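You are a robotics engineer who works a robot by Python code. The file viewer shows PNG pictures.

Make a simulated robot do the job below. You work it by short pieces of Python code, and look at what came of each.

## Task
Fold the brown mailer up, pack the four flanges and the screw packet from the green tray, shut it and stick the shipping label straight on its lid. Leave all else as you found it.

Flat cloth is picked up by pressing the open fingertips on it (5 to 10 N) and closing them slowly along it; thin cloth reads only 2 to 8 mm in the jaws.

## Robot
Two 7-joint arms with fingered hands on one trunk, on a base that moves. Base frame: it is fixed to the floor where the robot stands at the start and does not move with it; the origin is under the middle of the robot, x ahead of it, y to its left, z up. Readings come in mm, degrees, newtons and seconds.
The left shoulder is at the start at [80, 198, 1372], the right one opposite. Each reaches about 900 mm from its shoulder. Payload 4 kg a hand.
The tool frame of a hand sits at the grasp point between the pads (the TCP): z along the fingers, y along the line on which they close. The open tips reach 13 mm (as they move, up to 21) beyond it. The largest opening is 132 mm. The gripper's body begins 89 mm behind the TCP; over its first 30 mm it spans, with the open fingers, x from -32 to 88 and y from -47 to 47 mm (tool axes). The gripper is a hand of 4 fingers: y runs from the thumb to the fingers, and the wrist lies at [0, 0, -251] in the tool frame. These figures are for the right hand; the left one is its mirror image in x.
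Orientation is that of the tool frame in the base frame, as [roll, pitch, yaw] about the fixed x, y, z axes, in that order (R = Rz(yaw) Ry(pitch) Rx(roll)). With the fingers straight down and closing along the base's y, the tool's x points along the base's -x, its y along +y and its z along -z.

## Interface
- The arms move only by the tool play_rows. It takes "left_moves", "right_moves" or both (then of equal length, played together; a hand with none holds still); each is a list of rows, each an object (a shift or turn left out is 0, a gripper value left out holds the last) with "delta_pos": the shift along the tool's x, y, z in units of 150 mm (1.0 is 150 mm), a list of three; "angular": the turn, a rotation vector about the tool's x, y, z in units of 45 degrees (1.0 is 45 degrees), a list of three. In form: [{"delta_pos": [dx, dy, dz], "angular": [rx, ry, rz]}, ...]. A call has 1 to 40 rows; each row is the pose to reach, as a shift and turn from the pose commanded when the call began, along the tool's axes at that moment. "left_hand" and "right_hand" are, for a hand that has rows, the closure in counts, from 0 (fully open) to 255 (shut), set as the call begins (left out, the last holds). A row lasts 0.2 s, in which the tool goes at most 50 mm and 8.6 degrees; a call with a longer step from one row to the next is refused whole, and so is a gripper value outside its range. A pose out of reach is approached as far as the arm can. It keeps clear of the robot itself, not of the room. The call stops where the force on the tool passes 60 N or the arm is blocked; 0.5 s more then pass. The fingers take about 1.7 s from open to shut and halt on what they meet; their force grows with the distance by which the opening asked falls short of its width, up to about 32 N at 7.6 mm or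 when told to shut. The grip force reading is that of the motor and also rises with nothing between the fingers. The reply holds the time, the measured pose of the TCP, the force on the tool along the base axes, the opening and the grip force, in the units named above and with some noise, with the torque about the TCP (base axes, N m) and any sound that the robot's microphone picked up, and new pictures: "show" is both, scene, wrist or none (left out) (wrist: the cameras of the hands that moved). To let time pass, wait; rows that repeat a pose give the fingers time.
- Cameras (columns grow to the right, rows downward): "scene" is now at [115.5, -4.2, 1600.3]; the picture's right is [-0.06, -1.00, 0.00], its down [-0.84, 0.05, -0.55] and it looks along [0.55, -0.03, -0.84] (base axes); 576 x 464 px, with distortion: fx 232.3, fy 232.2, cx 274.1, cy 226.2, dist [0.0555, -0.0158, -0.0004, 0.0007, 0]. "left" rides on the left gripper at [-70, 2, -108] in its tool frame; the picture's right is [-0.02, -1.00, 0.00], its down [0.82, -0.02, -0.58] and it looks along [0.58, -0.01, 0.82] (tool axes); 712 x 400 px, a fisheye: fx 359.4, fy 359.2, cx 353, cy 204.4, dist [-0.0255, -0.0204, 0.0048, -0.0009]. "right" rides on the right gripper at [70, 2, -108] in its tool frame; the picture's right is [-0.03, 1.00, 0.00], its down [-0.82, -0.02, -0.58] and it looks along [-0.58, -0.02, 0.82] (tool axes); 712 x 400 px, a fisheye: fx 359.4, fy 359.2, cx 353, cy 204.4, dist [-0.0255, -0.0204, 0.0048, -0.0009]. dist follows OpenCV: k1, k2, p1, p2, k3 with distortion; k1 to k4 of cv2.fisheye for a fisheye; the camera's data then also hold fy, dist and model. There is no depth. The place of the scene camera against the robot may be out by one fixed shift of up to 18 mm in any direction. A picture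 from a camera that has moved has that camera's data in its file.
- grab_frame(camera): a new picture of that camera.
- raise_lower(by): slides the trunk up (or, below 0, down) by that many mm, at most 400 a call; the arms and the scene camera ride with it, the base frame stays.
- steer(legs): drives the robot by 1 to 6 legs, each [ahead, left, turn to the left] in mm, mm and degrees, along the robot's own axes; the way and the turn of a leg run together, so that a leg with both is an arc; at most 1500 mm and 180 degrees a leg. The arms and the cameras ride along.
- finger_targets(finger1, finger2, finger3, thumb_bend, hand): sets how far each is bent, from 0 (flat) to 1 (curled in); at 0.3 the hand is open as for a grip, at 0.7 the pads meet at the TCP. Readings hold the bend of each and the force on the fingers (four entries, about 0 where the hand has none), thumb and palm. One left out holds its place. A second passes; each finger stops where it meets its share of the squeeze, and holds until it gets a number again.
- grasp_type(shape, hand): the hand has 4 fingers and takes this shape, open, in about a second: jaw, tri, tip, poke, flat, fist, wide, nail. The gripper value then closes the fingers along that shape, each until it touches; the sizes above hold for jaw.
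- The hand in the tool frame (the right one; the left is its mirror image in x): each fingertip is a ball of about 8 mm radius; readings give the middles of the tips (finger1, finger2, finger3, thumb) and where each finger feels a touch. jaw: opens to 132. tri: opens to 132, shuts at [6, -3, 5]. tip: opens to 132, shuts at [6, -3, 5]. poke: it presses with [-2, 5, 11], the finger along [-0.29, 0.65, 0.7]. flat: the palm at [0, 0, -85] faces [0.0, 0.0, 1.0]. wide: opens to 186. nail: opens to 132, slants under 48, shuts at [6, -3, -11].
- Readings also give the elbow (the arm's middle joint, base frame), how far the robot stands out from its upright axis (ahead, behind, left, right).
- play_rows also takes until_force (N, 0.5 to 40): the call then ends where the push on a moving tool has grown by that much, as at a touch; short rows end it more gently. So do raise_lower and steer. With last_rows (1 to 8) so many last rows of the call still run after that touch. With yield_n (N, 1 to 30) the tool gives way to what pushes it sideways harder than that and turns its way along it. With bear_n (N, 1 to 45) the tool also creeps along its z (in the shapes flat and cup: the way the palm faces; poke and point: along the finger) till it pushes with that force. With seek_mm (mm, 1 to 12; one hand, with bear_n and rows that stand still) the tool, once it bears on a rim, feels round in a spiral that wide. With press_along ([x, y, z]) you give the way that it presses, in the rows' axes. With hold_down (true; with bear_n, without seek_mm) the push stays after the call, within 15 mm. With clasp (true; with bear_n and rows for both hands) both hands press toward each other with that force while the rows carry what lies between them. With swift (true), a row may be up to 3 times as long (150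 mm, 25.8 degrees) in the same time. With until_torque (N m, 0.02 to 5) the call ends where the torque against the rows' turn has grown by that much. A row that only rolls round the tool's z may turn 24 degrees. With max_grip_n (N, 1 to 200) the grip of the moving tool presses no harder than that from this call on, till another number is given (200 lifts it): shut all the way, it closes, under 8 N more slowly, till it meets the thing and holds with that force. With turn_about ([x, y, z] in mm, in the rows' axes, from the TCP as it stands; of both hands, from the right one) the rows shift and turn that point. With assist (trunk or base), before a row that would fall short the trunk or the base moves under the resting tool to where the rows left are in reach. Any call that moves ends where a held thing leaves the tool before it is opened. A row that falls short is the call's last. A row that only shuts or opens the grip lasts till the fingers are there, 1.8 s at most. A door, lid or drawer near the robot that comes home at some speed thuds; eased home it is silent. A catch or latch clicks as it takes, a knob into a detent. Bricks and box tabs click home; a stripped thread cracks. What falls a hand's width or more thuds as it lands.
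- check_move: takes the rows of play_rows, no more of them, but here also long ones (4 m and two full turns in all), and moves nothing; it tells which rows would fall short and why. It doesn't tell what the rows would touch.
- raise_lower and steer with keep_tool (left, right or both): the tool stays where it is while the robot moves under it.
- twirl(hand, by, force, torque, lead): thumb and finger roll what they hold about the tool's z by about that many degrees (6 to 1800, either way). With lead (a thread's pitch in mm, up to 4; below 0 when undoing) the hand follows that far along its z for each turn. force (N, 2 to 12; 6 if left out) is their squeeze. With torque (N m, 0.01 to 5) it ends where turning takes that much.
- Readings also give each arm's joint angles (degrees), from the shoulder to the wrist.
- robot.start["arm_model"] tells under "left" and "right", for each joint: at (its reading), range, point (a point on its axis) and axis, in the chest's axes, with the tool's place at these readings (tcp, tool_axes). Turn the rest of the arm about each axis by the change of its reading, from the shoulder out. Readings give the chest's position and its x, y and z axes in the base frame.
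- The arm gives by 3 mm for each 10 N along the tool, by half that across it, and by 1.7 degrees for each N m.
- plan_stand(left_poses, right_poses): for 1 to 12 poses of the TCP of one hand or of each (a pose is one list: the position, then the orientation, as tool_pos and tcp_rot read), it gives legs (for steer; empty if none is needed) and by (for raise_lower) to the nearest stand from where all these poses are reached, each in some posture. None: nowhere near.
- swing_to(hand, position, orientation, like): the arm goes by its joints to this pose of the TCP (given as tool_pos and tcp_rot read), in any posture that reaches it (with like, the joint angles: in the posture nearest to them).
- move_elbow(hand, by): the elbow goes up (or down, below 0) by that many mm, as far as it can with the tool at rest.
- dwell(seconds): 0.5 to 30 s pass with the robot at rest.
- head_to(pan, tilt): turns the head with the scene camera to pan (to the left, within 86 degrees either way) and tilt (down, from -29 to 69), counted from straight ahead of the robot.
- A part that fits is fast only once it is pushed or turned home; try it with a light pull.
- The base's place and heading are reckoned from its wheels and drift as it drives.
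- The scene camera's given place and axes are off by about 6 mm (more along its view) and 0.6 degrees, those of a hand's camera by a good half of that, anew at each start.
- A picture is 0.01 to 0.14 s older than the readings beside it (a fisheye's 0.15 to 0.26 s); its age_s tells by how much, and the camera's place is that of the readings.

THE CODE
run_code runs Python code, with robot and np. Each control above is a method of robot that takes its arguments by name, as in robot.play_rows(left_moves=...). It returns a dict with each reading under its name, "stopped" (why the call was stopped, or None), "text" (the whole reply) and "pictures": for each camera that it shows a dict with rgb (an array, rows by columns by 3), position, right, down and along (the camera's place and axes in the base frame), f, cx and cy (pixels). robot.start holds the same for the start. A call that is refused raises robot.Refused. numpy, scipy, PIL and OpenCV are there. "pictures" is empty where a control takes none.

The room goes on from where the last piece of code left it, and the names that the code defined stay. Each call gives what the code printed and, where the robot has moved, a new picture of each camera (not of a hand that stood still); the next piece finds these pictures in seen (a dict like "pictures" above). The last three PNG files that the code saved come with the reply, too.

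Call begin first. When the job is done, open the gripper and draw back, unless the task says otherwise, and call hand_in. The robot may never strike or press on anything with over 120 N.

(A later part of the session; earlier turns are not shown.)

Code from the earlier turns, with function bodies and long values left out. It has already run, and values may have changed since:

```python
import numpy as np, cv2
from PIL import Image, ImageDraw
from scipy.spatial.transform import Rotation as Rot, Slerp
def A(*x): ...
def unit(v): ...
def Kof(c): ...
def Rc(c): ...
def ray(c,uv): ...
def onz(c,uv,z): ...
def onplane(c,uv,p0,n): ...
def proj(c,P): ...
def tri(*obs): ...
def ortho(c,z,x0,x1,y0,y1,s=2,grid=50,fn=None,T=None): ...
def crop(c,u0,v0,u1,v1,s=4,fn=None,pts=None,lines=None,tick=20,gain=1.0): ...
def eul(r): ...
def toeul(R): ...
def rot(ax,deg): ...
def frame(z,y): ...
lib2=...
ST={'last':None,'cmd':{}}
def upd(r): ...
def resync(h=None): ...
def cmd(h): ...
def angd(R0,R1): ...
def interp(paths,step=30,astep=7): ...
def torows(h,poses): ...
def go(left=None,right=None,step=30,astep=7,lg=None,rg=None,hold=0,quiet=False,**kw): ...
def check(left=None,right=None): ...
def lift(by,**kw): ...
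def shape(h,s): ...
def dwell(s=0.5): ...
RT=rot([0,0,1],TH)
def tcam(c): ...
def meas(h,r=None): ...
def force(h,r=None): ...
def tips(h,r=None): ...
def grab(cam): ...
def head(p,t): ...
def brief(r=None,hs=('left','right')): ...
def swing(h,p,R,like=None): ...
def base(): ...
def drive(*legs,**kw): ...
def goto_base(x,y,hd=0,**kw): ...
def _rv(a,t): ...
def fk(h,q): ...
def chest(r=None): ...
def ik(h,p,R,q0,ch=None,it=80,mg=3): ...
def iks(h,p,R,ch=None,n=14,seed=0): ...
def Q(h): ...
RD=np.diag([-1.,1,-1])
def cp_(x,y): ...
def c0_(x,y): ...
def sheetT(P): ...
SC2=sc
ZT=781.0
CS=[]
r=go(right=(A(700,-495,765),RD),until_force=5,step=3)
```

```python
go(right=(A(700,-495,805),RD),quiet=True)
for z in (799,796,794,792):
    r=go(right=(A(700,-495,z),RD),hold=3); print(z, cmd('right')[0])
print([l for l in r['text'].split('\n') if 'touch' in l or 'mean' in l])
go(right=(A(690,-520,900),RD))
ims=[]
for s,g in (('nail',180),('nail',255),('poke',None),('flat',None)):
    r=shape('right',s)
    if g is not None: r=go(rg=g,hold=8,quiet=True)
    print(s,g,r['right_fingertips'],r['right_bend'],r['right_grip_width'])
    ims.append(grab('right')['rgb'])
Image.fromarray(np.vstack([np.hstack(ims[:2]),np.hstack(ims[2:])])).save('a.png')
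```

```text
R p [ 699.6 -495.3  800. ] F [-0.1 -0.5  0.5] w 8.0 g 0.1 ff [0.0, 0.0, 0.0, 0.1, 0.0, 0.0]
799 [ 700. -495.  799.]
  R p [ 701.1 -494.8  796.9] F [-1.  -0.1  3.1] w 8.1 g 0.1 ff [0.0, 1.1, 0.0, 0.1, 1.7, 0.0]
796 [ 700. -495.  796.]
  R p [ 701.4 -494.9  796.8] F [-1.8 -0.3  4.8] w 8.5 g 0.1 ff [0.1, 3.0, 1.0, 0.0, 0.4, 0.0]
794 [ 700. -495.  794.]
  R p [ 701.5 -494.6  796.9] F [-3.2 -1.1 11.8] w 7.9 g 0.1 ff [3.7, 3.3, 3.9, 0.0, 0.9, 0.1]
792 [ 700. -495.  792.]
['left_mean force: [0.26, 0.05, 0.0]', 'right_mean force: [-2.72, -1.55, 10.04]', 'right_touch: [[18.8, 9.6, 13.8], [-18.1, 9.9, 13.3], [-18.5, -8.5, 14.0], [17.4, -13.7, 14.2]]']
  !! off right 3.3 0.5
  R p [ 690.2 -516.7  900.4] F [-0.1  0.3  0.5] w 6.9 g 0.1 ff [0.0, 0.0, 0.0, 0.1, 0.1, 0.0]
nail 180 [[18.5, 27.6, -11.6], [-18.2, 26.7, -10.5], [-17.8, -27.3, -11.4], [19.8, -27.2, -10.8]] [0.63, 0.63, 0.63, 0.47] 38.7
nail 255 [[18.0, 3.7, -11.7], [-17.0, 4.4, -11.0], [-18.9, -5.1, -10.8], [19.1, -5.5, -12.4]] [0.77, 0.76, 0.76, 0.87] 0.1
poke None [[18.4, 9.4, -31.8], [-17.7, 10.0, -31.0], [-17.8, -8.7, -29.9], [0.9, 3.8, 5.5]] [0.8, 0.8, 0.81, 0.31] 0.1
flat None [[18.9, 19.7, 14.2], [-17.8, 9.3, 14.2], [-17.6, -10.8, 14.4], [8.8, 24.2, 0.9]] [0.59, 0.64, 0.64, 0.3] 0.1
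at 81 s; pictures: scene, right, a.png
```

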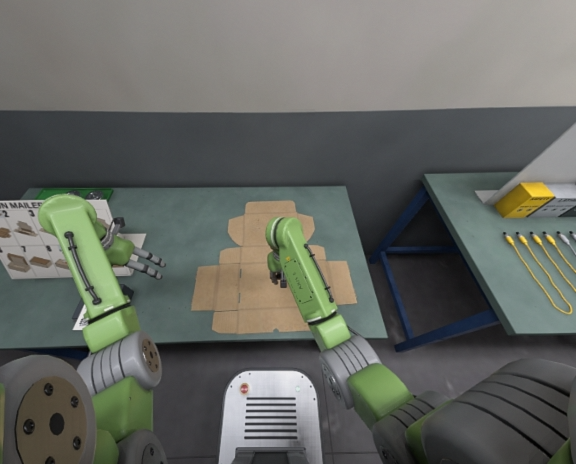

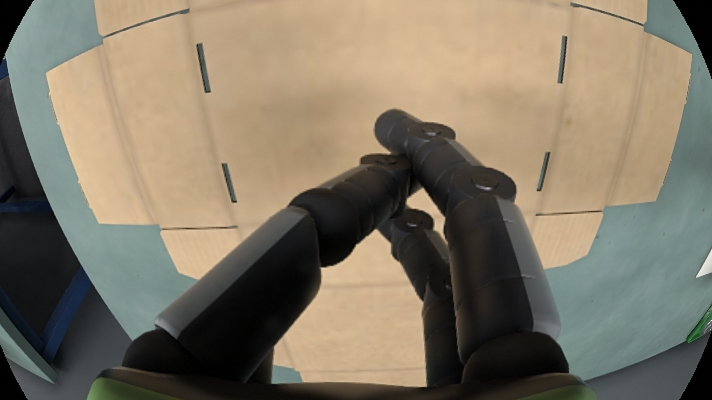

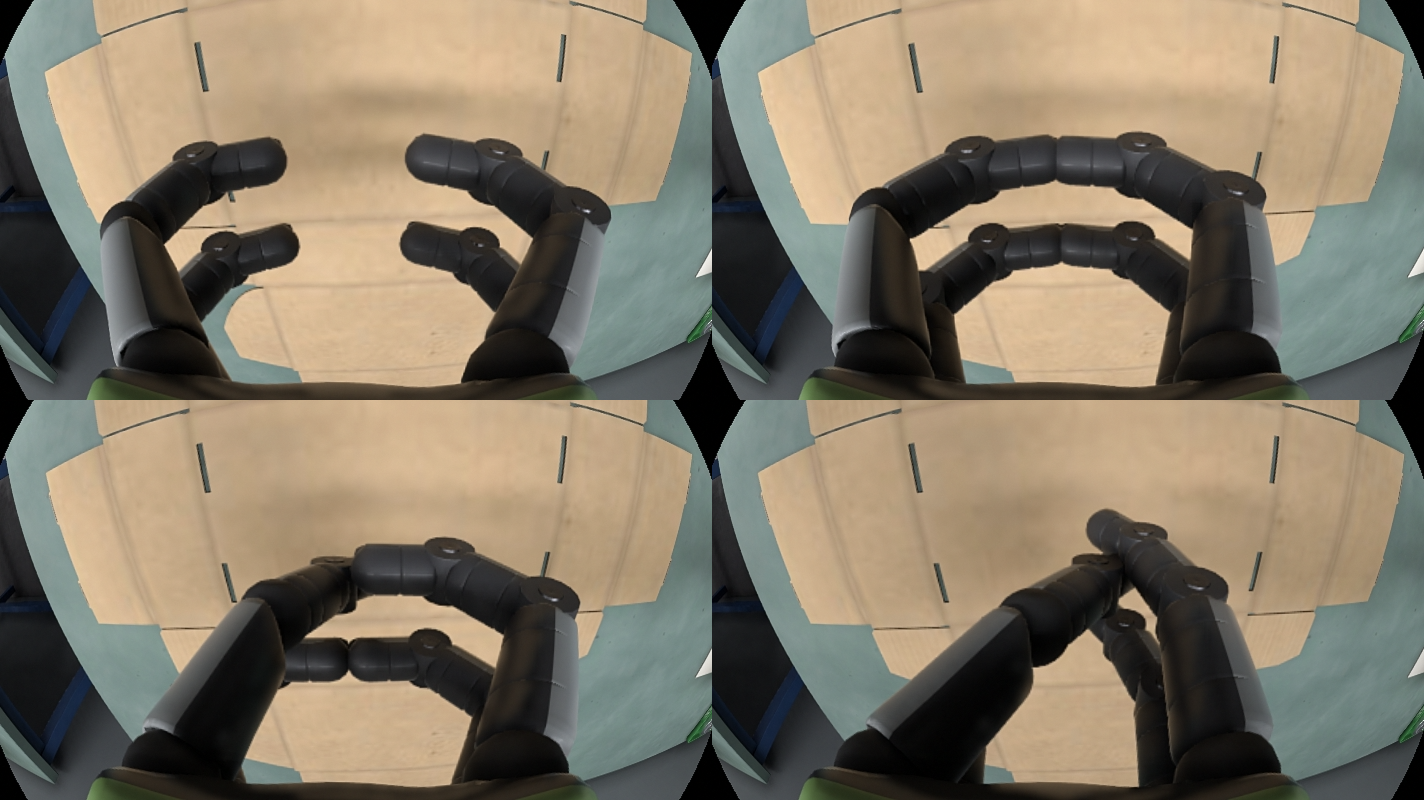

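```python
ZB=783.0
def toolcam(rgb,h='right'):
    c=dict(CS[0]); c['rgb']=rgb
    c['position']=A(70,2,-108); c['right']=unit([-0.025,1,0]); c['along']=unit([-0.5775,-0.0142,0.8163]); c['down']=np.cross(c['along'],c['right'])
    return c
def fingerview(rgb):
    c=toolcam(rgb)
    return ortho(c,0,-130,30,-110,110,s=3,grid=20,T=lambda P: np.c_[np.full(len(P),18.),P[:,1],P[:,0]])
shape('right','jaw'); go(rg=0,hold=8,quiet=True); j0=grab('right')['rgb']
go(rg=255,hold=9,quiet=True); j1=grab('right')['rgb']
g=lambda im: np.clip(255*(im/255.)**0.6,0,255).astype(np.uint8)
vs=[np.array(fingerview(g(x))) for x in (j0,j1,ims[0],ims[1])]
Image.fromarray(np.vstack([np.hstack(vs[:2]),np.hstack(vs[2:])])).save('a.png')
for b in (0,0.15,0.5,0.85,1.0):
    r=upd(robot.finger_targets(finger1=b,finger2=b,finger3=0.3,thumb_bend=0.3,hand='right')); dwell(0.7); print(b,ST['last']['right_fingertips'],ST['last']['right_bend'])
```

```text
0 [[18.3, 99.3, -8.6], [-17.5, 100.6, -10.1], [-17.8, -74.5, 4.3], [18.4, -73.8, 5.3]] [0.06, 0.04, 0.3, 0.23]
0.15 [[18.8, 90.3, -3.2], [-18.3, 90.0, -3.6], [-17.8, -74.5, 4.3], [18.4, -73.8, 5.3]] [0.15, 0.15, 0.3, 0.2]
0.5 [[17.9, 41.5, 5.4], [-18.0, 41.5, 4.8], [-17.8, -74.5, 4.3], [18.4, -73.8, 5.3]] [0.5, 0.5, 0.3, 0.32]
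0.85 [[18.5, -14.6, -16.5], [-18.5, -14.1, -17.1], [-17.8, -74.5, 4.3], [19.7, -74.3, 5.2]] [0.85, 0.85, 0.3, 0.3]
1.0 [[17.2, -21.0, -44.3], [-18.5, -21.4, -43.7], [-17.8, -74.5, 4.3], [19.7, -74.3, 5.2]] [1.0, 1.0, 0.3, 0.25]
at 100 s; pictures: scene, right, a.png
```

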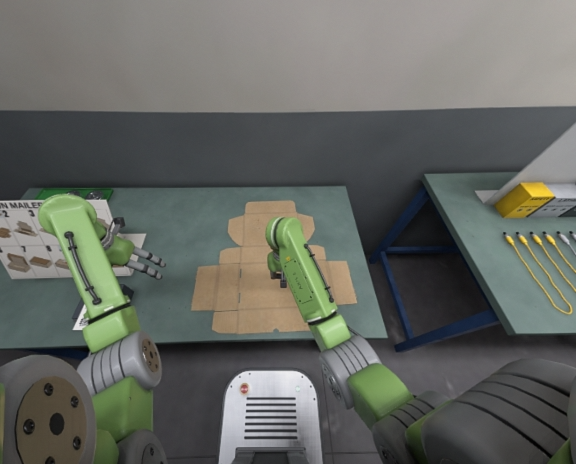

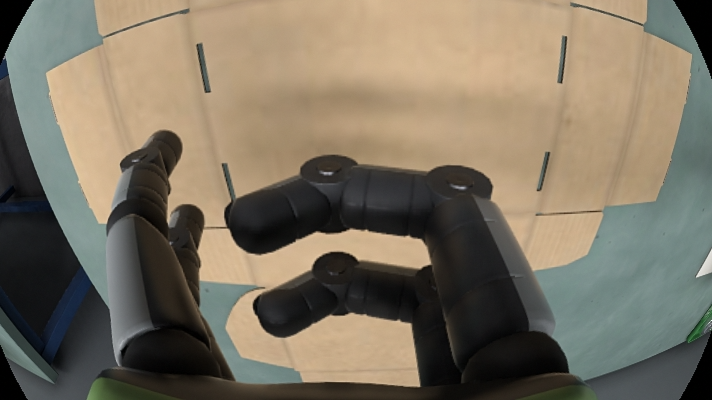

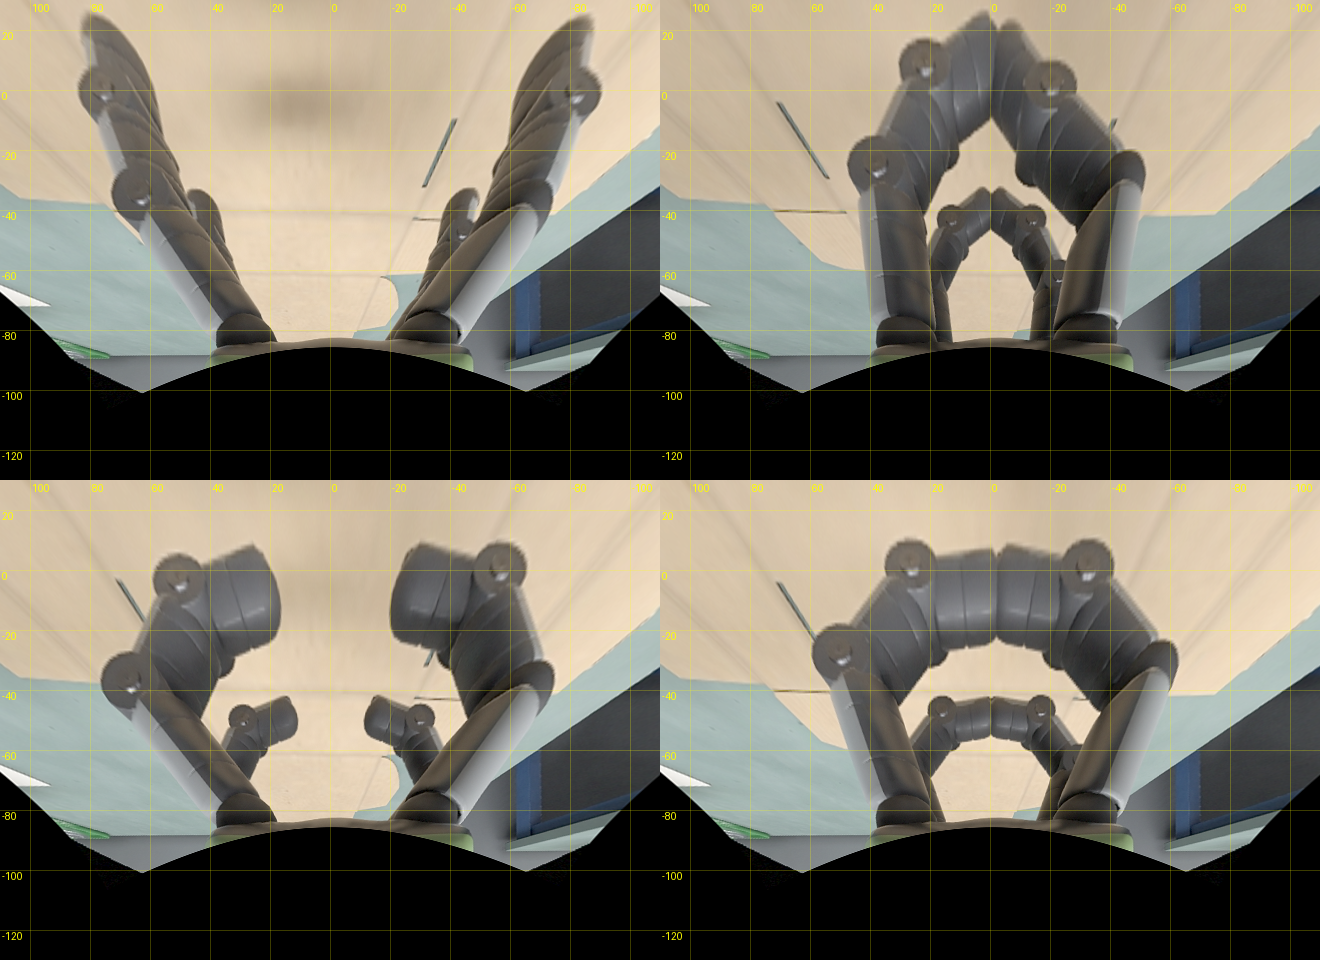

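```python
shape('right','jaw')
RL=np.diag([1.,-1,-1])
def Rz(d): return rot([0,0,1],d)
def Rx(d): return rot([1,0,0],d)
def Ry(d): return rot([0,1,0],d)
VR=[]
def view(h,p,R,L):
    r=go(**{h:(A(*p),R)},hold=2,quiet=True); dwell(0.5); c=grab(h); c['tool']=meas(h); L.append(c); return c
view('right',(640,-500,940),RD,VR)
view('right',(660,-600,890),RD,VR)
view('right',(700,-560,920),Rz(70)@RD,VR)
view('right',(740,-520,920),Rz(150)@RD,VR)
view('right',(700,-560,920),Rz(70)@RD,[])
view('right',(640,-420,900),Rz(-30)@RD,VR)
view('right',(640,-520,900),Ry(20)@RD,VR)
go(right=(A(620,-780,930),RD)); print(Q('right'))
check(left=[(A(640,-200,980),Rz(-90)@RD),(A(640,-300,950),Rz(-179.9)@RD)])
check(left=[(A(640,-200,980),Rz(90)@RD),(A(640,-300,950),Rz(179.9)@RD)])
```

```text
!! off right 5.8 0.3
  !! off right 3.3 0.3
  R p [ 621.8 -780.8  928.9] F [-0.3 -0.3  0.2] w 131.2 g 0.1 ff [0.0, 0.0, 0.0, 0.1, 0.0, 0.0]
[ 19.6 -30.   51.2  89.2 123.4 143.3  13.7]
every row is in reach
left fingertips at the last pose, as now bent (base frame): [[666.0, -290.0, 944.0], [702.0, -286.0, 944.0], [682.0, -139.0, 944.0], [646.0, -144.0, 944.0]]
left hand would fall short: row 1, 2 (row 1: the arm would meet the robot's body; short by 47.0 mm and 38.0 degrees; another posture of the arm reaches the last pose; with assist the robot looks for a place from which the rows are in reach)
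left fingertips at the last pose, as now bent (base frame): [[666.0, -290.0, 944.0], [701.0, -286.0, 944.0], [682.0, -139.0, 944.0], [646.0, -144.0, 944.0]]
at 124 s; pictures: scene, right
```

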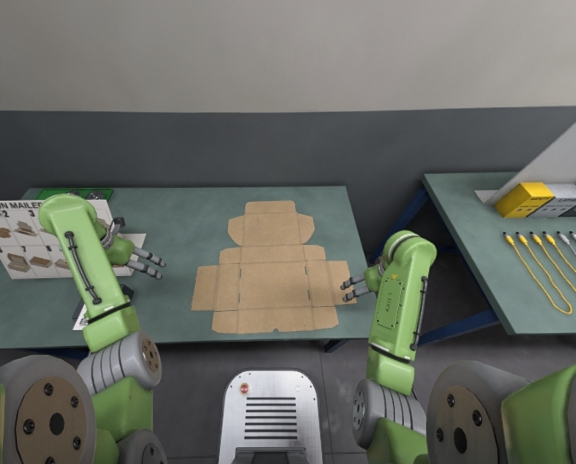

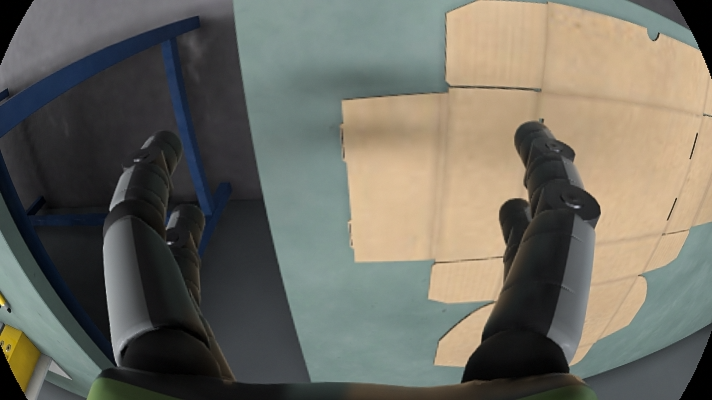

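```python
SC3=grab('scene')
VL=[]
go(left=(A(700,-250,980),Rz(-50)@RD),quiet=True)
view('left',(740,-470,930),Rz(-40)@RD,VL)
view('left',(720,-430,920),Rz(-100)@RD,VL)
view('left',(640,-490,930),RL,VL)
view('left',(660,-390,890),RL,VL)
view('left',(640,-560,900),Rz(20)@RL,VL)
view('left',(640,-470,900),Ry(20)@RL,VL)
go(left=(A(620,-220,950),RL)); print(Q('left'))
SL0=np.array([[757,-620.5,782.5],[664,-622.5,782.5],[748,-366,782.5],[656,-369.5,782.5]])
def findslot(c,P):
    s=4; w=34
    im=np.array(ortho(c,P[2],P[0]-w,P[0]+w,P[1]-20,P[1]+20,s=s,grid=0)).astype(float)
    red=im[...,0]; bg=np.median(red)
    m=(red<bg*0.8).astype(np.uint8); n,lab,st,cen=cv2.connectedComponentsWithStats(m)
    best=None
    for i in range(1,n):
        x,y,ww,hh,ar=st[i]
        if 28*s<hh<44*s and ww<12*s and x>0 and y>0 and x+ww<im.shape[1] and y+hh<im.shape[0]:
            best=A(P[0]+w-(y+hh/2-.5)/s,P[1]+20-cen[i][0]/s,P[2])
    return best
for nm,V in (('R',VR),('L',VL),('S',[SC3])):
    for c in V:
        c['sl']=[findslot(c,P) for P in SL0]; print(nm,[None if b is None else list(np.round(b[:2],1)) for b in c['sl']])
```

```text
!! off left 4.3 0.2
  !! off left 3.9 0.4
  !! off left 3.5 0.2
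  !! off left 4.8 0.1
  L p [ 621.8 -216.   948.1] F [0.  0.1 0.8] w 131.8 g 0.0 ff [0.0, 0.1, 0.0, 0.0, 0.1, 0.1]
[  12.6  -31.    50.6   95.6   65.  -153.8  -37.4]
R [[np.float64(757.6), np.float64(-616.7)], [np.float64(665.2), np.float64(-619.7)], None, [np.float64(656.6), np.float64(-371.3)]]
R [[np.float64(756.5), np.float64(-617.5)], [np.float64(664.5), np.float64(-620.6)], [np.float64(748.2), np.float64(-369.7)], [np.float64(656.1), np.float64(-373.2)]]
R [[np.float64(758.8), np.float64(-613.4)], None, [np.float64(750.2), np.float64(-364.4)], [np.float64(657.4), np.float64(-367.5)]]
R [None, None, None, [np.float64(655.0), np.float64(-366.1)]]
R [[np.float64(755.9), np.float64(-614.2)], None, [np.float64(746.9), np.float64(-365.4)], [np.float64(654.2), np.float64(-368.9)]]
R [[np.float64(755.0), np.float64(-615.7)], [np.float64(662.6), np.float64(-618.7)], None, None]
L [None, [np.float64(659.6), np.float64(-618.4)], [np.float64(744.5), np.float64(-364.0)], [np.float64(650.9), np.float64(-367.1)]]
L [None, None, [np.float64(745.8), np.float64(-361.1)], [np.float64(652.4), np.float64(-364.3)]]
L [[np.float64(756.4), np.float64(-613.1)], [np.float64(663.4), np.float64(-615.9)], [np.float64(748.5), np.float64(-362.0)], [np.float64(655.1), np.float64(-365.3)]]
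L [None, [np.float64(665.9), np.float64(-614.2)], [np.float64(750.5), np.float64(-360.3)], None]
L [[np.float64(758.8), np.float64(-613.5)], None, None, None]
L [None, None, [np.float64(748.5), np.float64(-363.8)], [np.float64(655.4), np.float64(-367.3)]]
S [None, [np.float64(653.5), np.float64(-605.9)], None, None]
at 144 s; pictures: scene, left
```

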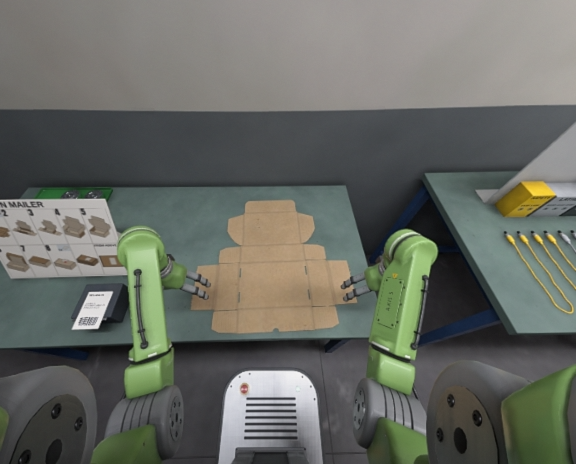

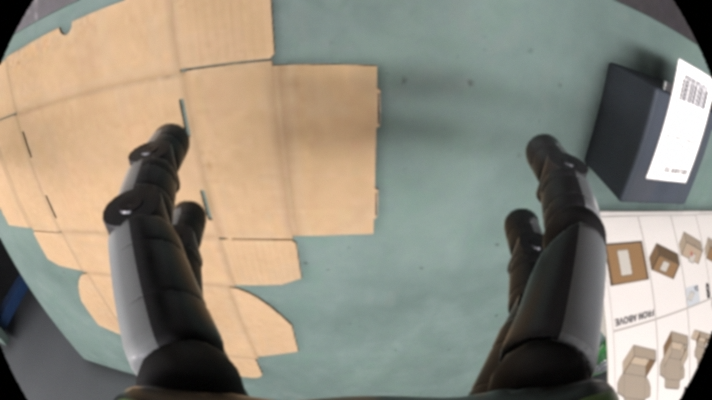

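```python
from scipy.optimize import least_squares
def corr(c,x):
    c=dict(c); M=Rc(c).T; c['position']=c['position']+M@x[:3]; M=M@Rot.from_rotvec(np.radians(x[3:6])).as_matrix()
    c['right'],c['down'],c['along']=M.T; return c
obs=[]
for k,V in enumerate((VR,VL)):
    for c in V:
        for i,b in enumerate(c['sl']):
            if b is not None: obs.append((k,c,i,proj(c,b)))
for c,L in zip(CS,[{0:(757,-620.6),1:(664.6,-624.1)},{0:(754.3,-616.7),1:(662.6,-620.1)},{2:(748.2,-366.2),3:(655.7,-369.6)}]):
    for i,xy in L.items(): obs.append((0,c,i,proj(c,A(*xy,783))))
def res(x,pr=True):
    S=np.c_[x[12:20].reshape(4,2),np.full(4,782.5)]; o=[]
    for k,c,i,uv in obs: o+=list((onz(corr(c,x[6*k:6*k+6]),uv,782.5)-S[i])[:2])
    if pr: o+=list(x[:12]/np.tile([3,3,3,.35,.35,.35],2))
    return np.array(o)
s=least_squares(res,np.r_[np.zeros(12),SL0[:,:2].ravel()]); print(np.round(s.x,2).tolist(), res(s.x,False).std())
CAL={'right':s.x[:6],'left':s.x[6:12],'scene':np.zeros(6)}
SL=np.c_[s.x[12:].reshape(4,2),np.full(4,782.5)]
ctr=SL.mean(0); d=(SL[0]+SL[1]-SL[2]-SL[3])/2; print(ctr,np.linalg.norm(d),np.degrees(np.arctan2(d[0],-d[1])))
BX={'c':A(ctr[0],ctr[1],781.0),'a':np.degrees(np.arctan2(d[0],-d[1]))}
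def B(X,Y=None,Z=None):
    P=np.array(X,float) if Y is None else A(X,Y,Z)
    return P@Rz(BX['a']).T+BX['c']
def Bi(P): return (np.array(P,float)-BX['c'])@Rz(BX['a'])
ortho(corr(VR[0],CAL['right']),2,-190,450,-320,320,s=2,grid=20,T=B,fn='a.png')
ortho(SC3,2,-190,450,-320,320,s=2,grid=20,T=B,fn='b.png')
```

```text
[1.69, 0.67, -6.04, 0.17, 0.04, -0.09, -0.77, -1.8, -4.19, -0.15, -0.19, -0.09, 756.97, -616.21, 662.42, -619.67, 748.0, -362.56, 653.56, -366.2] 0.7125118776408802
[ 705.2 -491.2  782.5] 253.7136184155446 2.013828910946783
at 144 s; pictures: a.png, b.png
```

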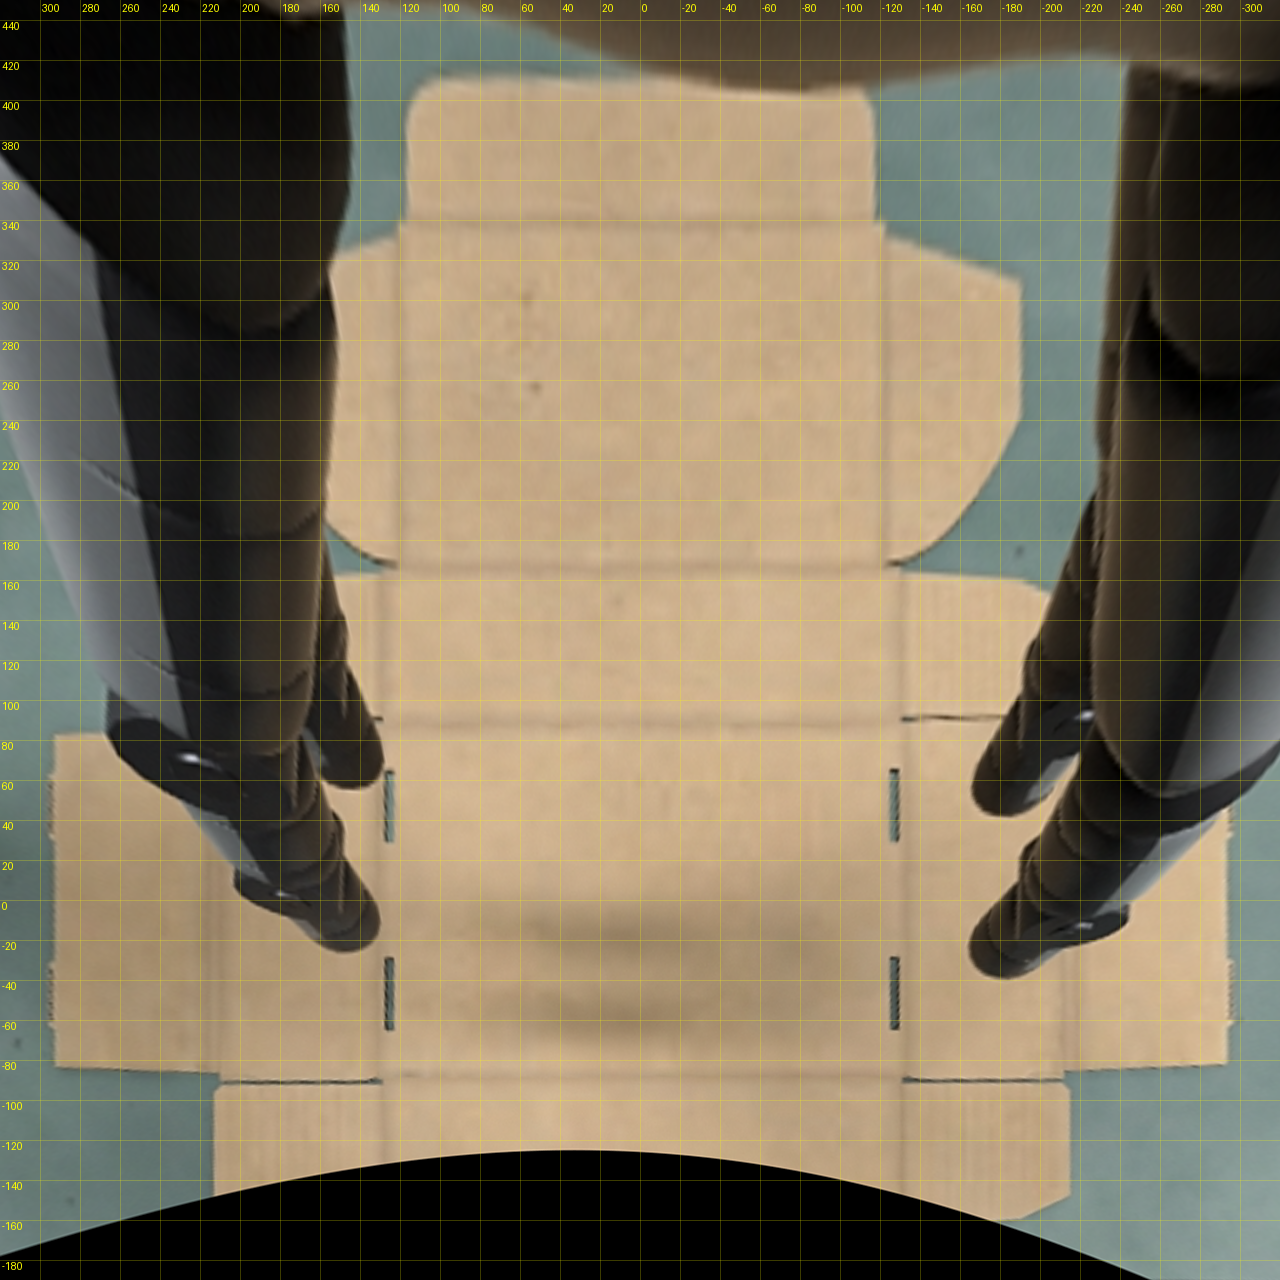

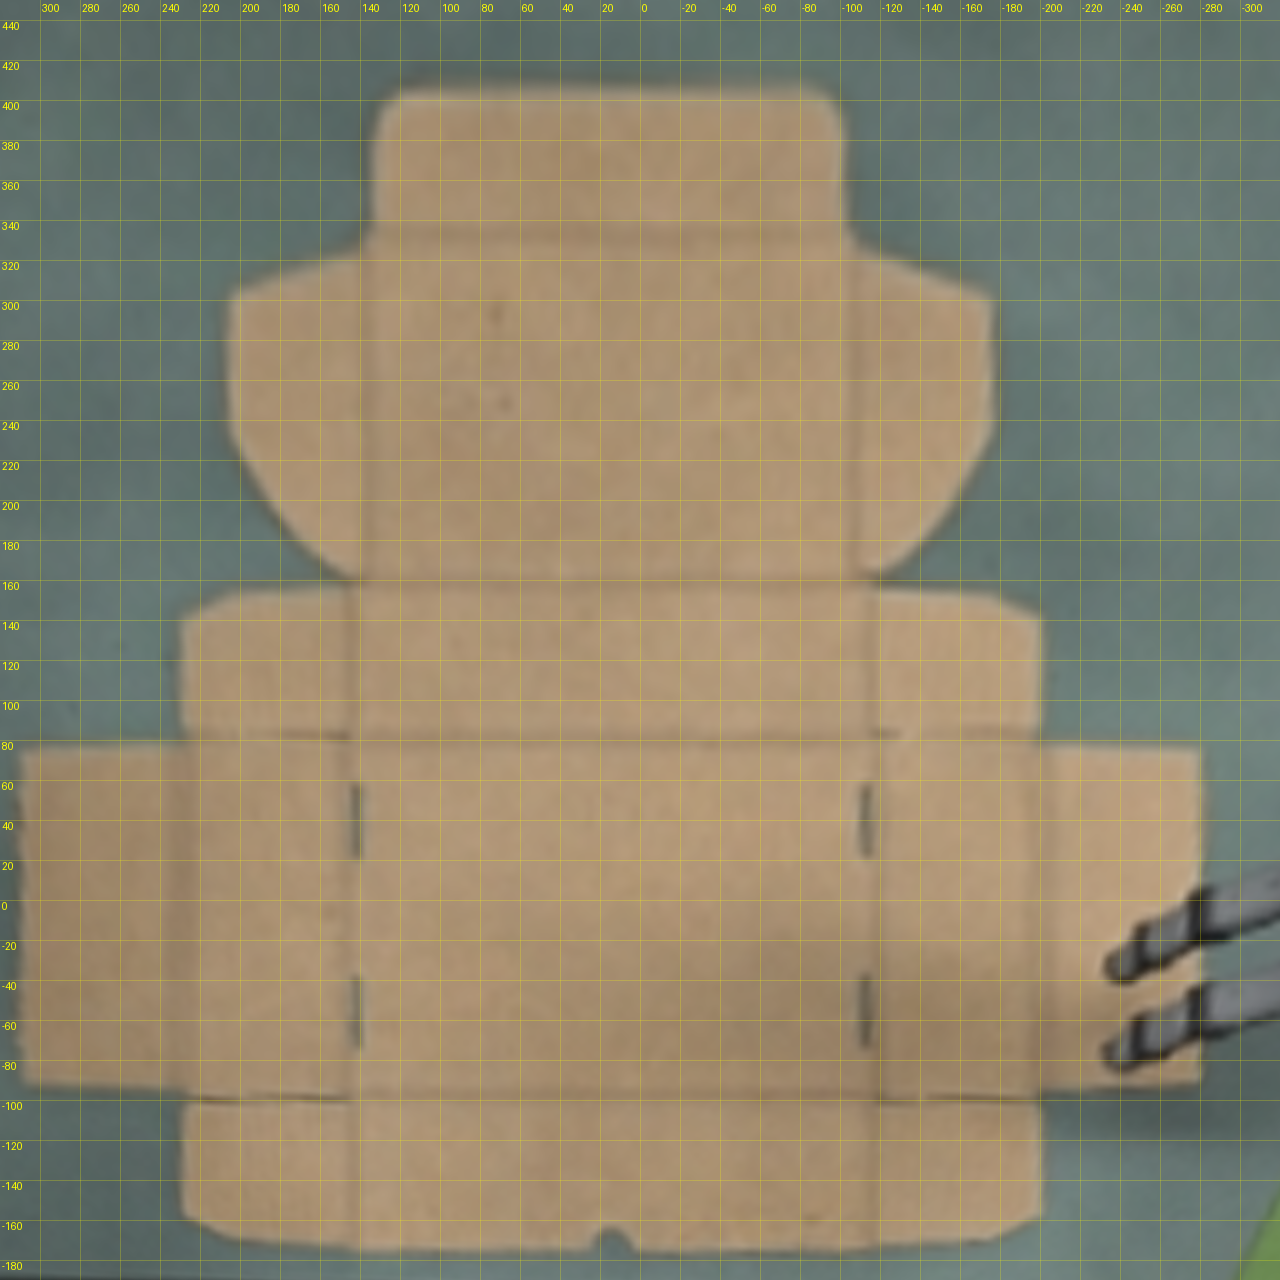

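```python
lib4=r'''
def grab(cam):
    c=tcam(robot.grab_frame(camera=cam)['pictures'][cam]); return fixc(c,cam)
def fixc(c,cam):
    c=tcam(c)
    if cam=='scene':
        c=dict(c); c['position']=c['position']+Rz(base()[2])@SCOFF; return c
    return corr(c,CAL[cam])
def head(p,t):
    r=upd(robot.head_to(pan=p,tilt=t)); return fixc(r['pictures']['scene'],'scene')
def BR(R): return Rz(BX['a'])@R
def fine(h,p,R,n=2,tol=1.0):
    for i in range(n):
        if np.linalg.norm(meas(h)[0]-p)<tol: break
        resync(h); go(**{h:(p,R)},hold=1,quiet=True)
def mf(h,r=None):
    r=r or ST['last']; return RT.T@np.array(r.get(h+'_mean force',r[h+'_ft_force']),float)
def st(*hs):
    r=ST['last']
    for h in hs or ('left','right'):
        print(' ',h[0].upper(),'box',Bi(meas(h)[0]),'F',Rz(-BX['a'])@mf(h),'w',r[h+'_grip_width'],'ff',r[h+'_finger forces'],'tips',np.round(Bi(tips(h))).astype(int).tolist())
def tcp_for(pt,R,off): return np.array(pt,float)-R@np.array(off,float)
def snap(fn='a.png',cam='scene',ctr=None,w=150,h=110,s=4.5,**kw):
    c=grab(cam); q=proj(c,B(0,0,40) if ctr is None else ctr); H,W=c['rgb'].shape[:2]
    u0=int(np.clip(q[0]-w,0,W-2*w)); v0=int(np.clip(q[1]-h,0,H-2*h))
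    crop(c,u0,v0,u0+2*w,v0+2*h,s=s,fn=fn,**kw); return c
'''
open('lib4.py','w').write(lib4); exec(lib4)
SCOFF=A(8.5,-14.5,-4)
# loosen the free-air tolerance
exec(lib2.split('def go(')[1].split('def check(')[0].replace('e>3+0.35*F','e>7+0.35*F').join(['def go(','']))
RLh=BR(Rx(-20)@RL)
print(RLh[:,2])
go(left=(B(0,40,60),RLh),lg=240,hold=4)
r=go(left=(B(0,40,5),RLh),until_force=5,step=4); st('left')
p,R=cmd('left'); go(left=(p-A(0,0,4),R),hold=3,quiet=True); st('left')
shape('right','nail')
RRn=BR(Rx(8)@RD)
go(right=(B(0,-282,25),RRn),rg=175,hold=5); fine('right',B(0,-282,25),RRn); st('right')
r=go(right=(B(0,-282,-6),RRn),until_force=3,step=3); st('right')
snap()
```

```text
[ 0.  -0.3 -0.9]
  L p [ 702.5 -457.   840.4] F [ 0.9 -0.6  0.1] w 7.5 g 0.1 ff [0.0, 0.1, 0.0, 0.0, 0.0, 0.0]
STOPPED: stopped in row 12 (left hand): the force on the tool changed by as much as was asked; the commanded pose now lies on the row's line, as far along as the tool got
  TEXT: stopped in row 12 (left hand): the force on the tool changed by as much as was asked; the commanded pose now lies on the row's line, as far along as the tool got
  L p [ 699.5 -456.5  800.7] F [-0.1 -0.9  0.1] w 8.2 g 0.1 ff [0.0, 0.0, 0.0, 0.0, 0.9, 0.1]
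  L box [-4.5 34.8 19.7] F [-0.1 -0.9  0.1] w 8.2 ff [0.0, 0.0, 0.0, 0.0, 0.9, 0.1] tips [[-22, 22, 18], [14, 21, 18], [13, 45, 11], [-24, 44, 11]]
  L box [-4.8 36.2 19.1] F [-2.   2.1  7.8] w 9.1 ff [0.1, 0.0, 2.4, 0.0, 6.2, 0.0] tips [[-23, 24, 18], [14, 23, 18], [13, 46, 10], [-22, 45, 12]]
  R p [ 715.6 -774.1  802.9] F [ 0.5  0.7 -0.6] w 40.4 g 0.0 ff [0.0, 0.1, 0.0, 0.0, 0.1, 0.0]
  R box [  -0.8 -281.5   26.7] F [-0.  -0.2  0.1] w 40.4 ff [0.1, 0.0, 0.1, 0.0, 0.0, 0.0] tips [[-19, -255, 42], [18, -253, 42], [17, -311, 34], [-19, -312, 34]]
STOPPED: stopped in row 11 (right hand): the force on the tool changed by as much as was asked; the commanded pose now lies on the row's line, as far along as the tool got
  TEXT: stopped in row 11 (right hand): the force on the tool changed by as much as was asked; the commanded pose now lies on the row's line, as far along as the tool got
  R p [ 713.4 -772.6  780.4] F [ 0.3  0.2 -0.4] w 40.6 g 0.1 ff [0.0, 0.0, 0.0, 0.0, 0.3, 0.0]
  R box [  -1.8 -281.6   -0.6] F [ 0.3  0.1 -0.4] w 40.6 ff [0.0, 0.0, 0.0, 0.0, 0.3, 0.0] tips [[-20, -255, 14], [17, -253, 14], [16, -312, 6], [-20, -312, 6]]
at 160 s; pictures: scene, right, left, a.png
```

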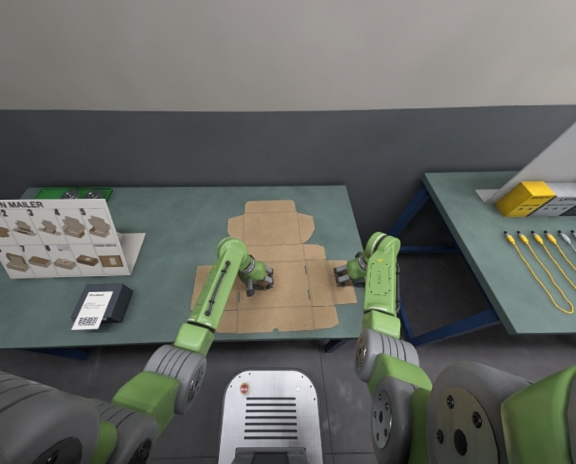

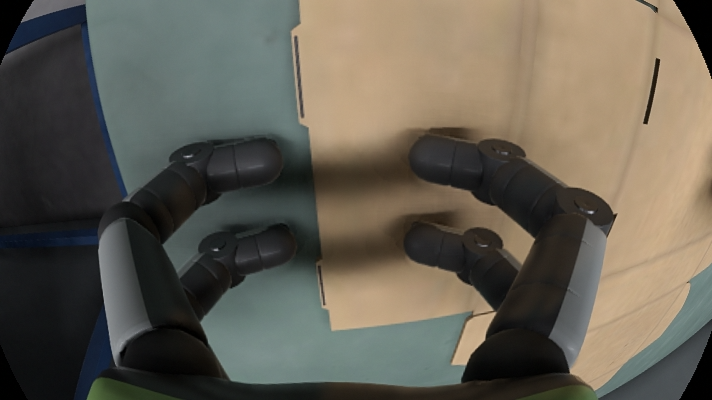

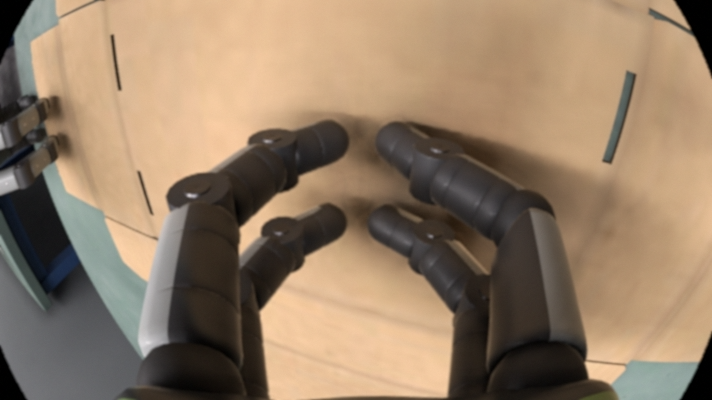

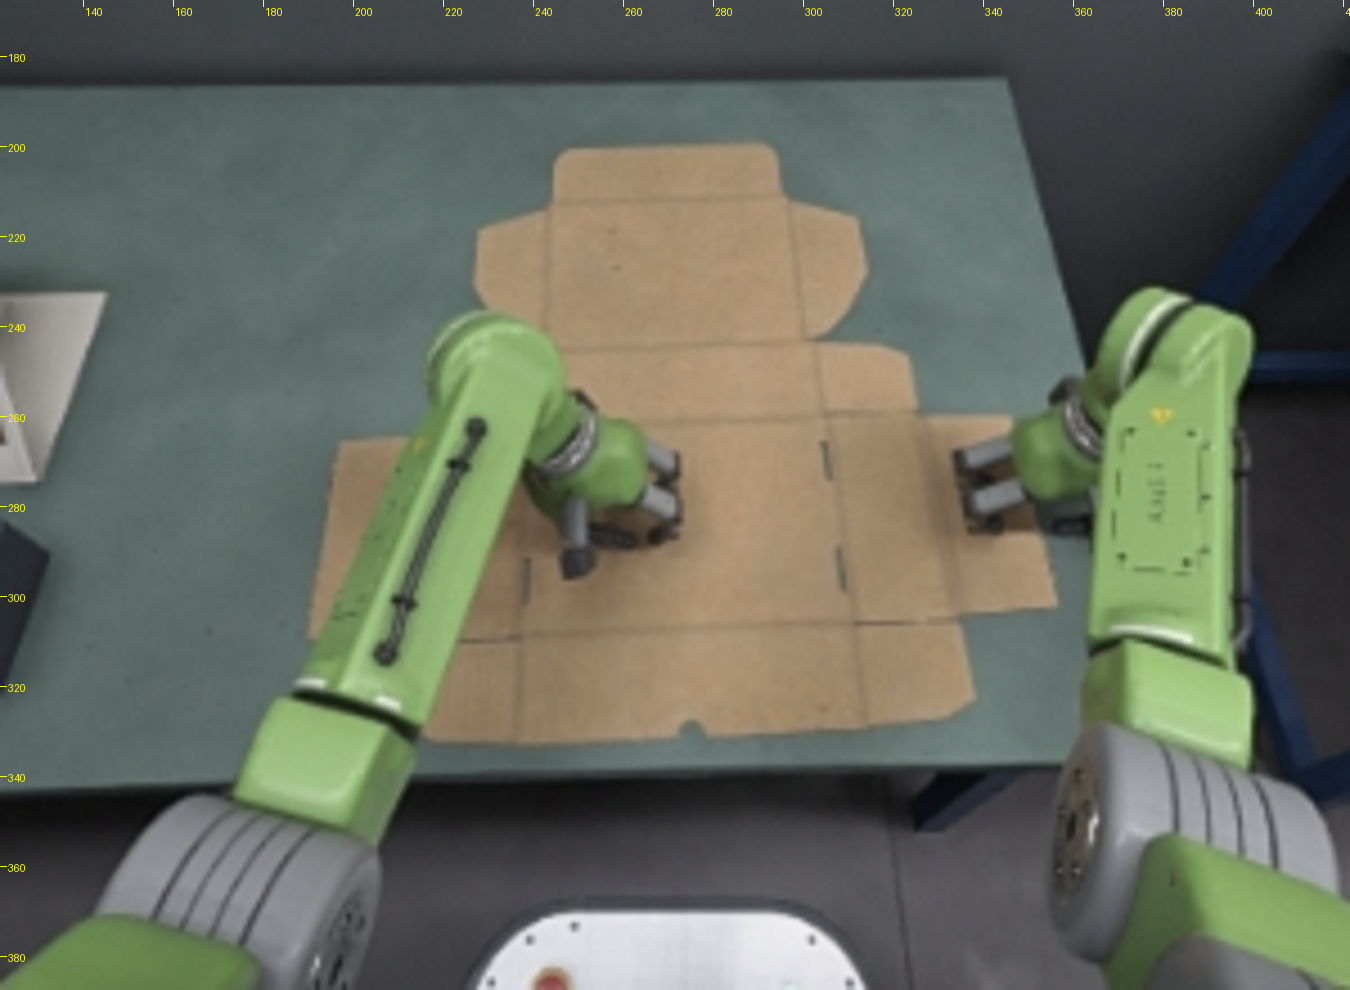

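```python
def rel(h,d,R=None,**kw):
    p,R0=cmd(h); return go(**{h:(p+Rz(BX['a'])@A(*d),R0 if R is None else R)},**kw)
def touch(h): return ST['last'].get(h+'_touch')
rel('right',(0,0,-1.2),hold=3,quiet=True); st('right'); print(touch('right'))
for i in range(7):
    rel('right',(0,2.5,0),hold=3,quiet=True); st('right'); print(touch('right'))
st('left')
c=grab('right'); crop(c,150,60,500,340,s=3.5,fn='a.png')
```

```text
R box [  -2.2 -282.    -1.1] F [-0.2 -0.2  2.7] w 40.9 ff [0.0, 0.1, 1.7, 0.1, 1.4, 0.0] tips [[-21, -256, 14], [16, -254, 14], [15, -312, 6], [-21, -313, 6]]
[None, None, [-17.7, -30.6, -3.3], [18.7, -29.8, -3.2]]
  R box [  -2.1 -278.4   -0.7] F [ 0.5 -1.   4. ] w 41.0 ff [0.1, 0.0, 2.9, 0.0, 1.3, 0.1] tips [[-21, -252, 14], [16, -250, 14], [15, -308, 7], [-21, -309, 6]]
[None, None, [-18.7, -30.0, -3.6], [18.4, -30.6, -2.7]]
  R box [  -2.4 -278.4    1. ] F [-0.2 -1.5  4.5] w 41.0 ff [0.0, 0.1, 2.2, 0.1, 2.1, 0.0] tips [[-21, -252, 16], [16, -250, 16], [15, -308, 8], [-20, -308, 7]]
[None, None, [-19.3, -29.2, -3.3], [18.4, -30.3, -3.2]]
  R box [  -1.5 -274.4   -0.6] F [-0.3 -1.5  4.3] w 41.1 ff [0.1, 0.1, 2.8, 0.0, 1.0, 0.0] tips [[-20, -248, 14], [17, -246, 14], [16, -304, 7], [-19, -305, 6]]
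[None, None, [-18.9, -27.9, -3.3], [18.8, -30.0, -2.9]]
  R box [  -1.5 -270.8    0.2] F [-0.3 -1.2  2.4] w 41.1 ff [0.0, 0.0, 1.7, 0.1, 0.2, 0.0] tips [[-20, -244, 15], [17, -242, 15], [16, -301, 8], [-19, -301, 7]]
[None, None, [-18.8, -29.1, -3.4], None]
  R box [  -1.3 -270.7   -0.5] F [-1.  -2.3  2.7] w 41.4 ff [0.0, 0.0, 0.8, 0.0, 2.8, 0.0] tips [[-20, -244, 14], [17, -242, 14], [16, -301, 7], [-19, -301, 6]]
[None, None, [-17.7, -28.7, -3.7], [18.8, -25.9, -2.9]]
  R box [  -2.6 -267.5   -0.3] F [ 0.1 -4.3  3. ] w 41.4 ff [0.0, 0.0, 1.5, 0.0, 4.1, 0.0] tips [[-21, -241, 14], [16, -239, 15], [15, -297, 7], [-21, -298, 6]]
[None, None, [-17.3, -23.9, -5.4], [19.0, -24.9, -3.0]]
  R box [  -1.5 -264.9    0.4] F [-0.5 -3.1  1.8] w 40.2 ff [0.1, 0.1, 0.6, 0.0, 2.8, 0.1] tips [[-20, -238, 15], [17, -237, 15], [17, -294, 7], [-19, -294, 8]]
[None, None, [-19.2, -25.1, -3.2], [20.1, -23.3, -3.2]]
  L box [-3.3 35.6 20.1] F [0.5 1.  3. ] w 8.8 ff [0.0, 0.1, 0.1, 0.0, 3.1, 0.0] tips [[-21, 23, 19], [15, 22, 19], [15, 45, 11], [-22, 45, 12]]
at 168 s; pictures: scene, right, a.png
```

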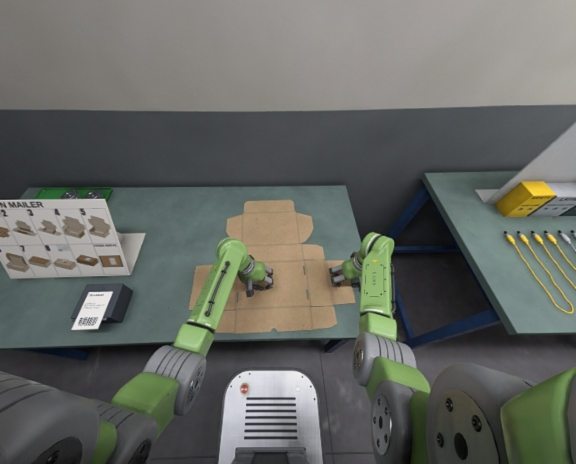

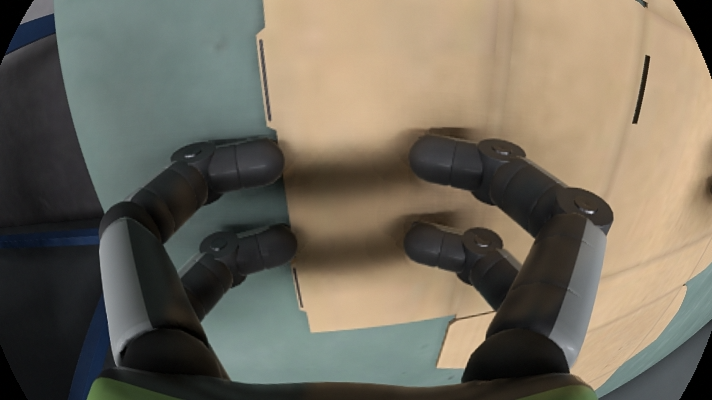

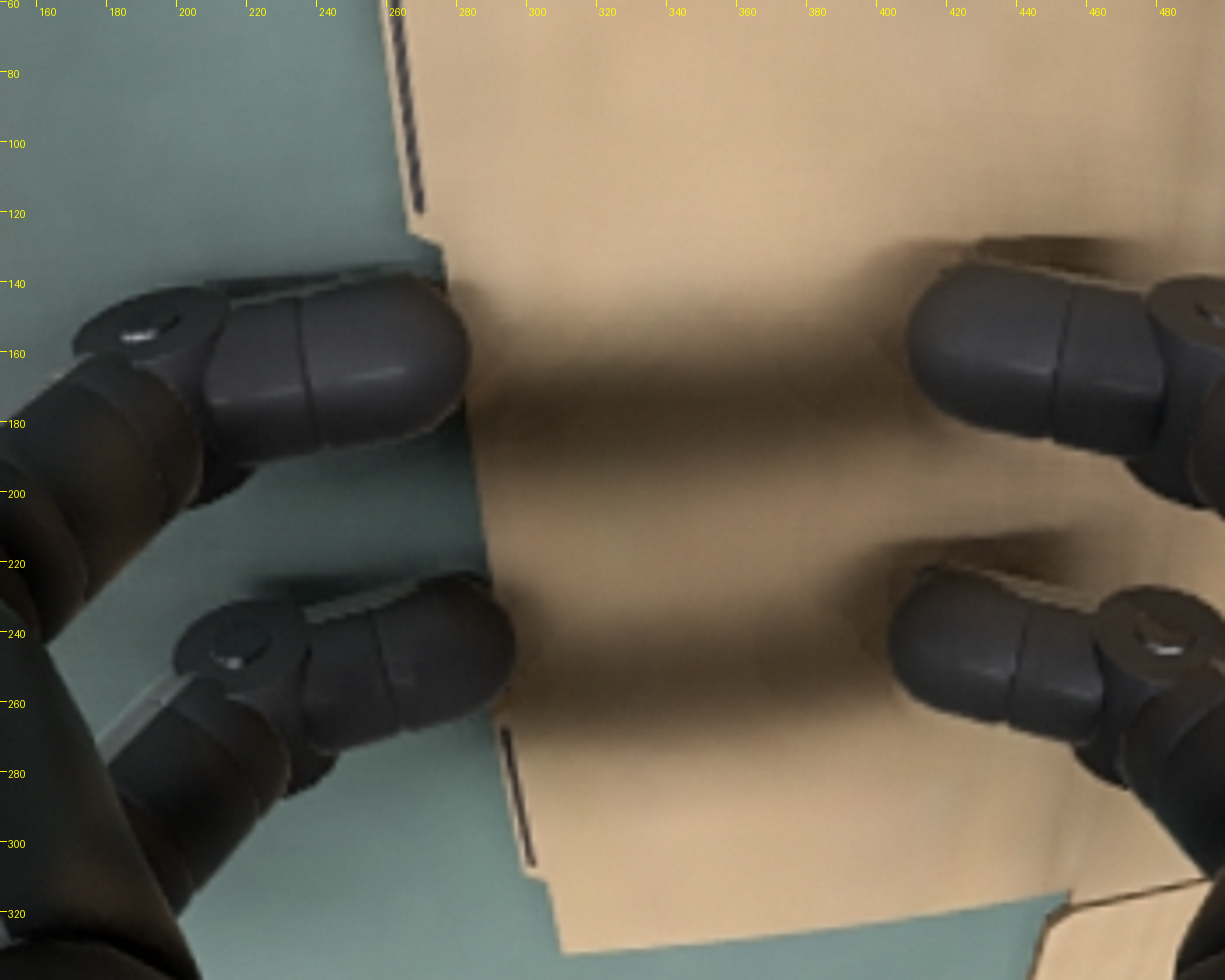

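```python
r=go(left=(None,None),hold=5,bear_n=14,hold_down=True); st('left')
rel('right',(0,2,0),hold=3,quiet=True); st('right'); print(touch('right'))
for i in range(4):
    rel('right',(0,0.5,4),hold=2,quiet=True); st('right'); print(touch('right'))
st('left')
c=grab('right'); crop(c,150,60,500,340,s=3.5,fn='a.png')
```

```text
L p [ 700.6 -457.1  800.1] F [-3.2  4.8 14.4] w 7.9 g 0.0 ff [0.0, 0.0, 2.2, 0.0, 12.5, 0.0]
  L box [-3.4 34.2 19.1] F [-1.6  4.4 11.2] w 7.9 ff [0.0, 0.0, 2.2, 0.0, 12.5, 0.0] tips [[-21, 22, 18], [15, 21, 18], [15, 43, 11], [-22, 42, 12]]
  R box [  -2.3 -264.9   -0.3] F [ 1.2 -4.5  1.6] w 41.4 ff [0.0, 0.0, 1.2, 0.0, 4.2, 0.0] tips [[-21, -239, 14], [16, -237, 15], [15, -295, 6], [-21, -295, 7]]
[None, None, [-17.7, -26.7, -4.7], [19.0, -25.1, -2.9]]
  R box [  -2.2 -264.     2.8] F [ 0.5 -5.9  0.2] w 41.4 ff [0.0, 0.1, 1.2, 0.1, 4.9, 0.0] tips [[-21, -238, 18], [16, -236, 18], [15, -294, 9], [-20, -295, 9]]
[None, None, [-18.3, -23.9, -4.4], [19.1, -24.9, -2.8]]
  R box [  -2.8 -264.3    7.7] F [-0.1 -6.  -0.1] w 40.6 ff [0.0, 0.0, 0.6, 0.0, 6.2, 0.0] tips [[-21, -238, 23], [16, -236, 23], [15, -295, 15], [-20, -294, 13]]
[None, None, [-19.3, -24.2, -2.5], [19.2, -24.6, -3.0]]
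  R box [  -3.5 -258.9   10.7] F [0.1 0.3 0.2] w 40.4 ff [0.1, 0.1, 0.0, 0.0, 0.1, 0.1] tips [[-22, -233, 26], [15, -231, 26], [14, -289, 18], [-22, -289, 18]]
None
  R box [  -3.6 -261.4   14.3] F [-0.   0.2  0.1] w 40.4 ff [0.0, 0.0, 0.0, 0.0, 0.0, 0.0] tips [[-22, -235, 29], [15, -233, 29], [14, -292, 21], [-22, -291, 22]]
None
  L box [-3.1 30.1 19.3] F [-3.  -3.4 16.7] w 7.0 ff [0.1, 0.0, 6.0, 0.0, 11.4, 0.0] tips [[-21, 17, 18], [15, 18, 19], [15, 40, 11], [-22, 38, 11]]
at 176 s; pictures: scene, right, left, a.png
```

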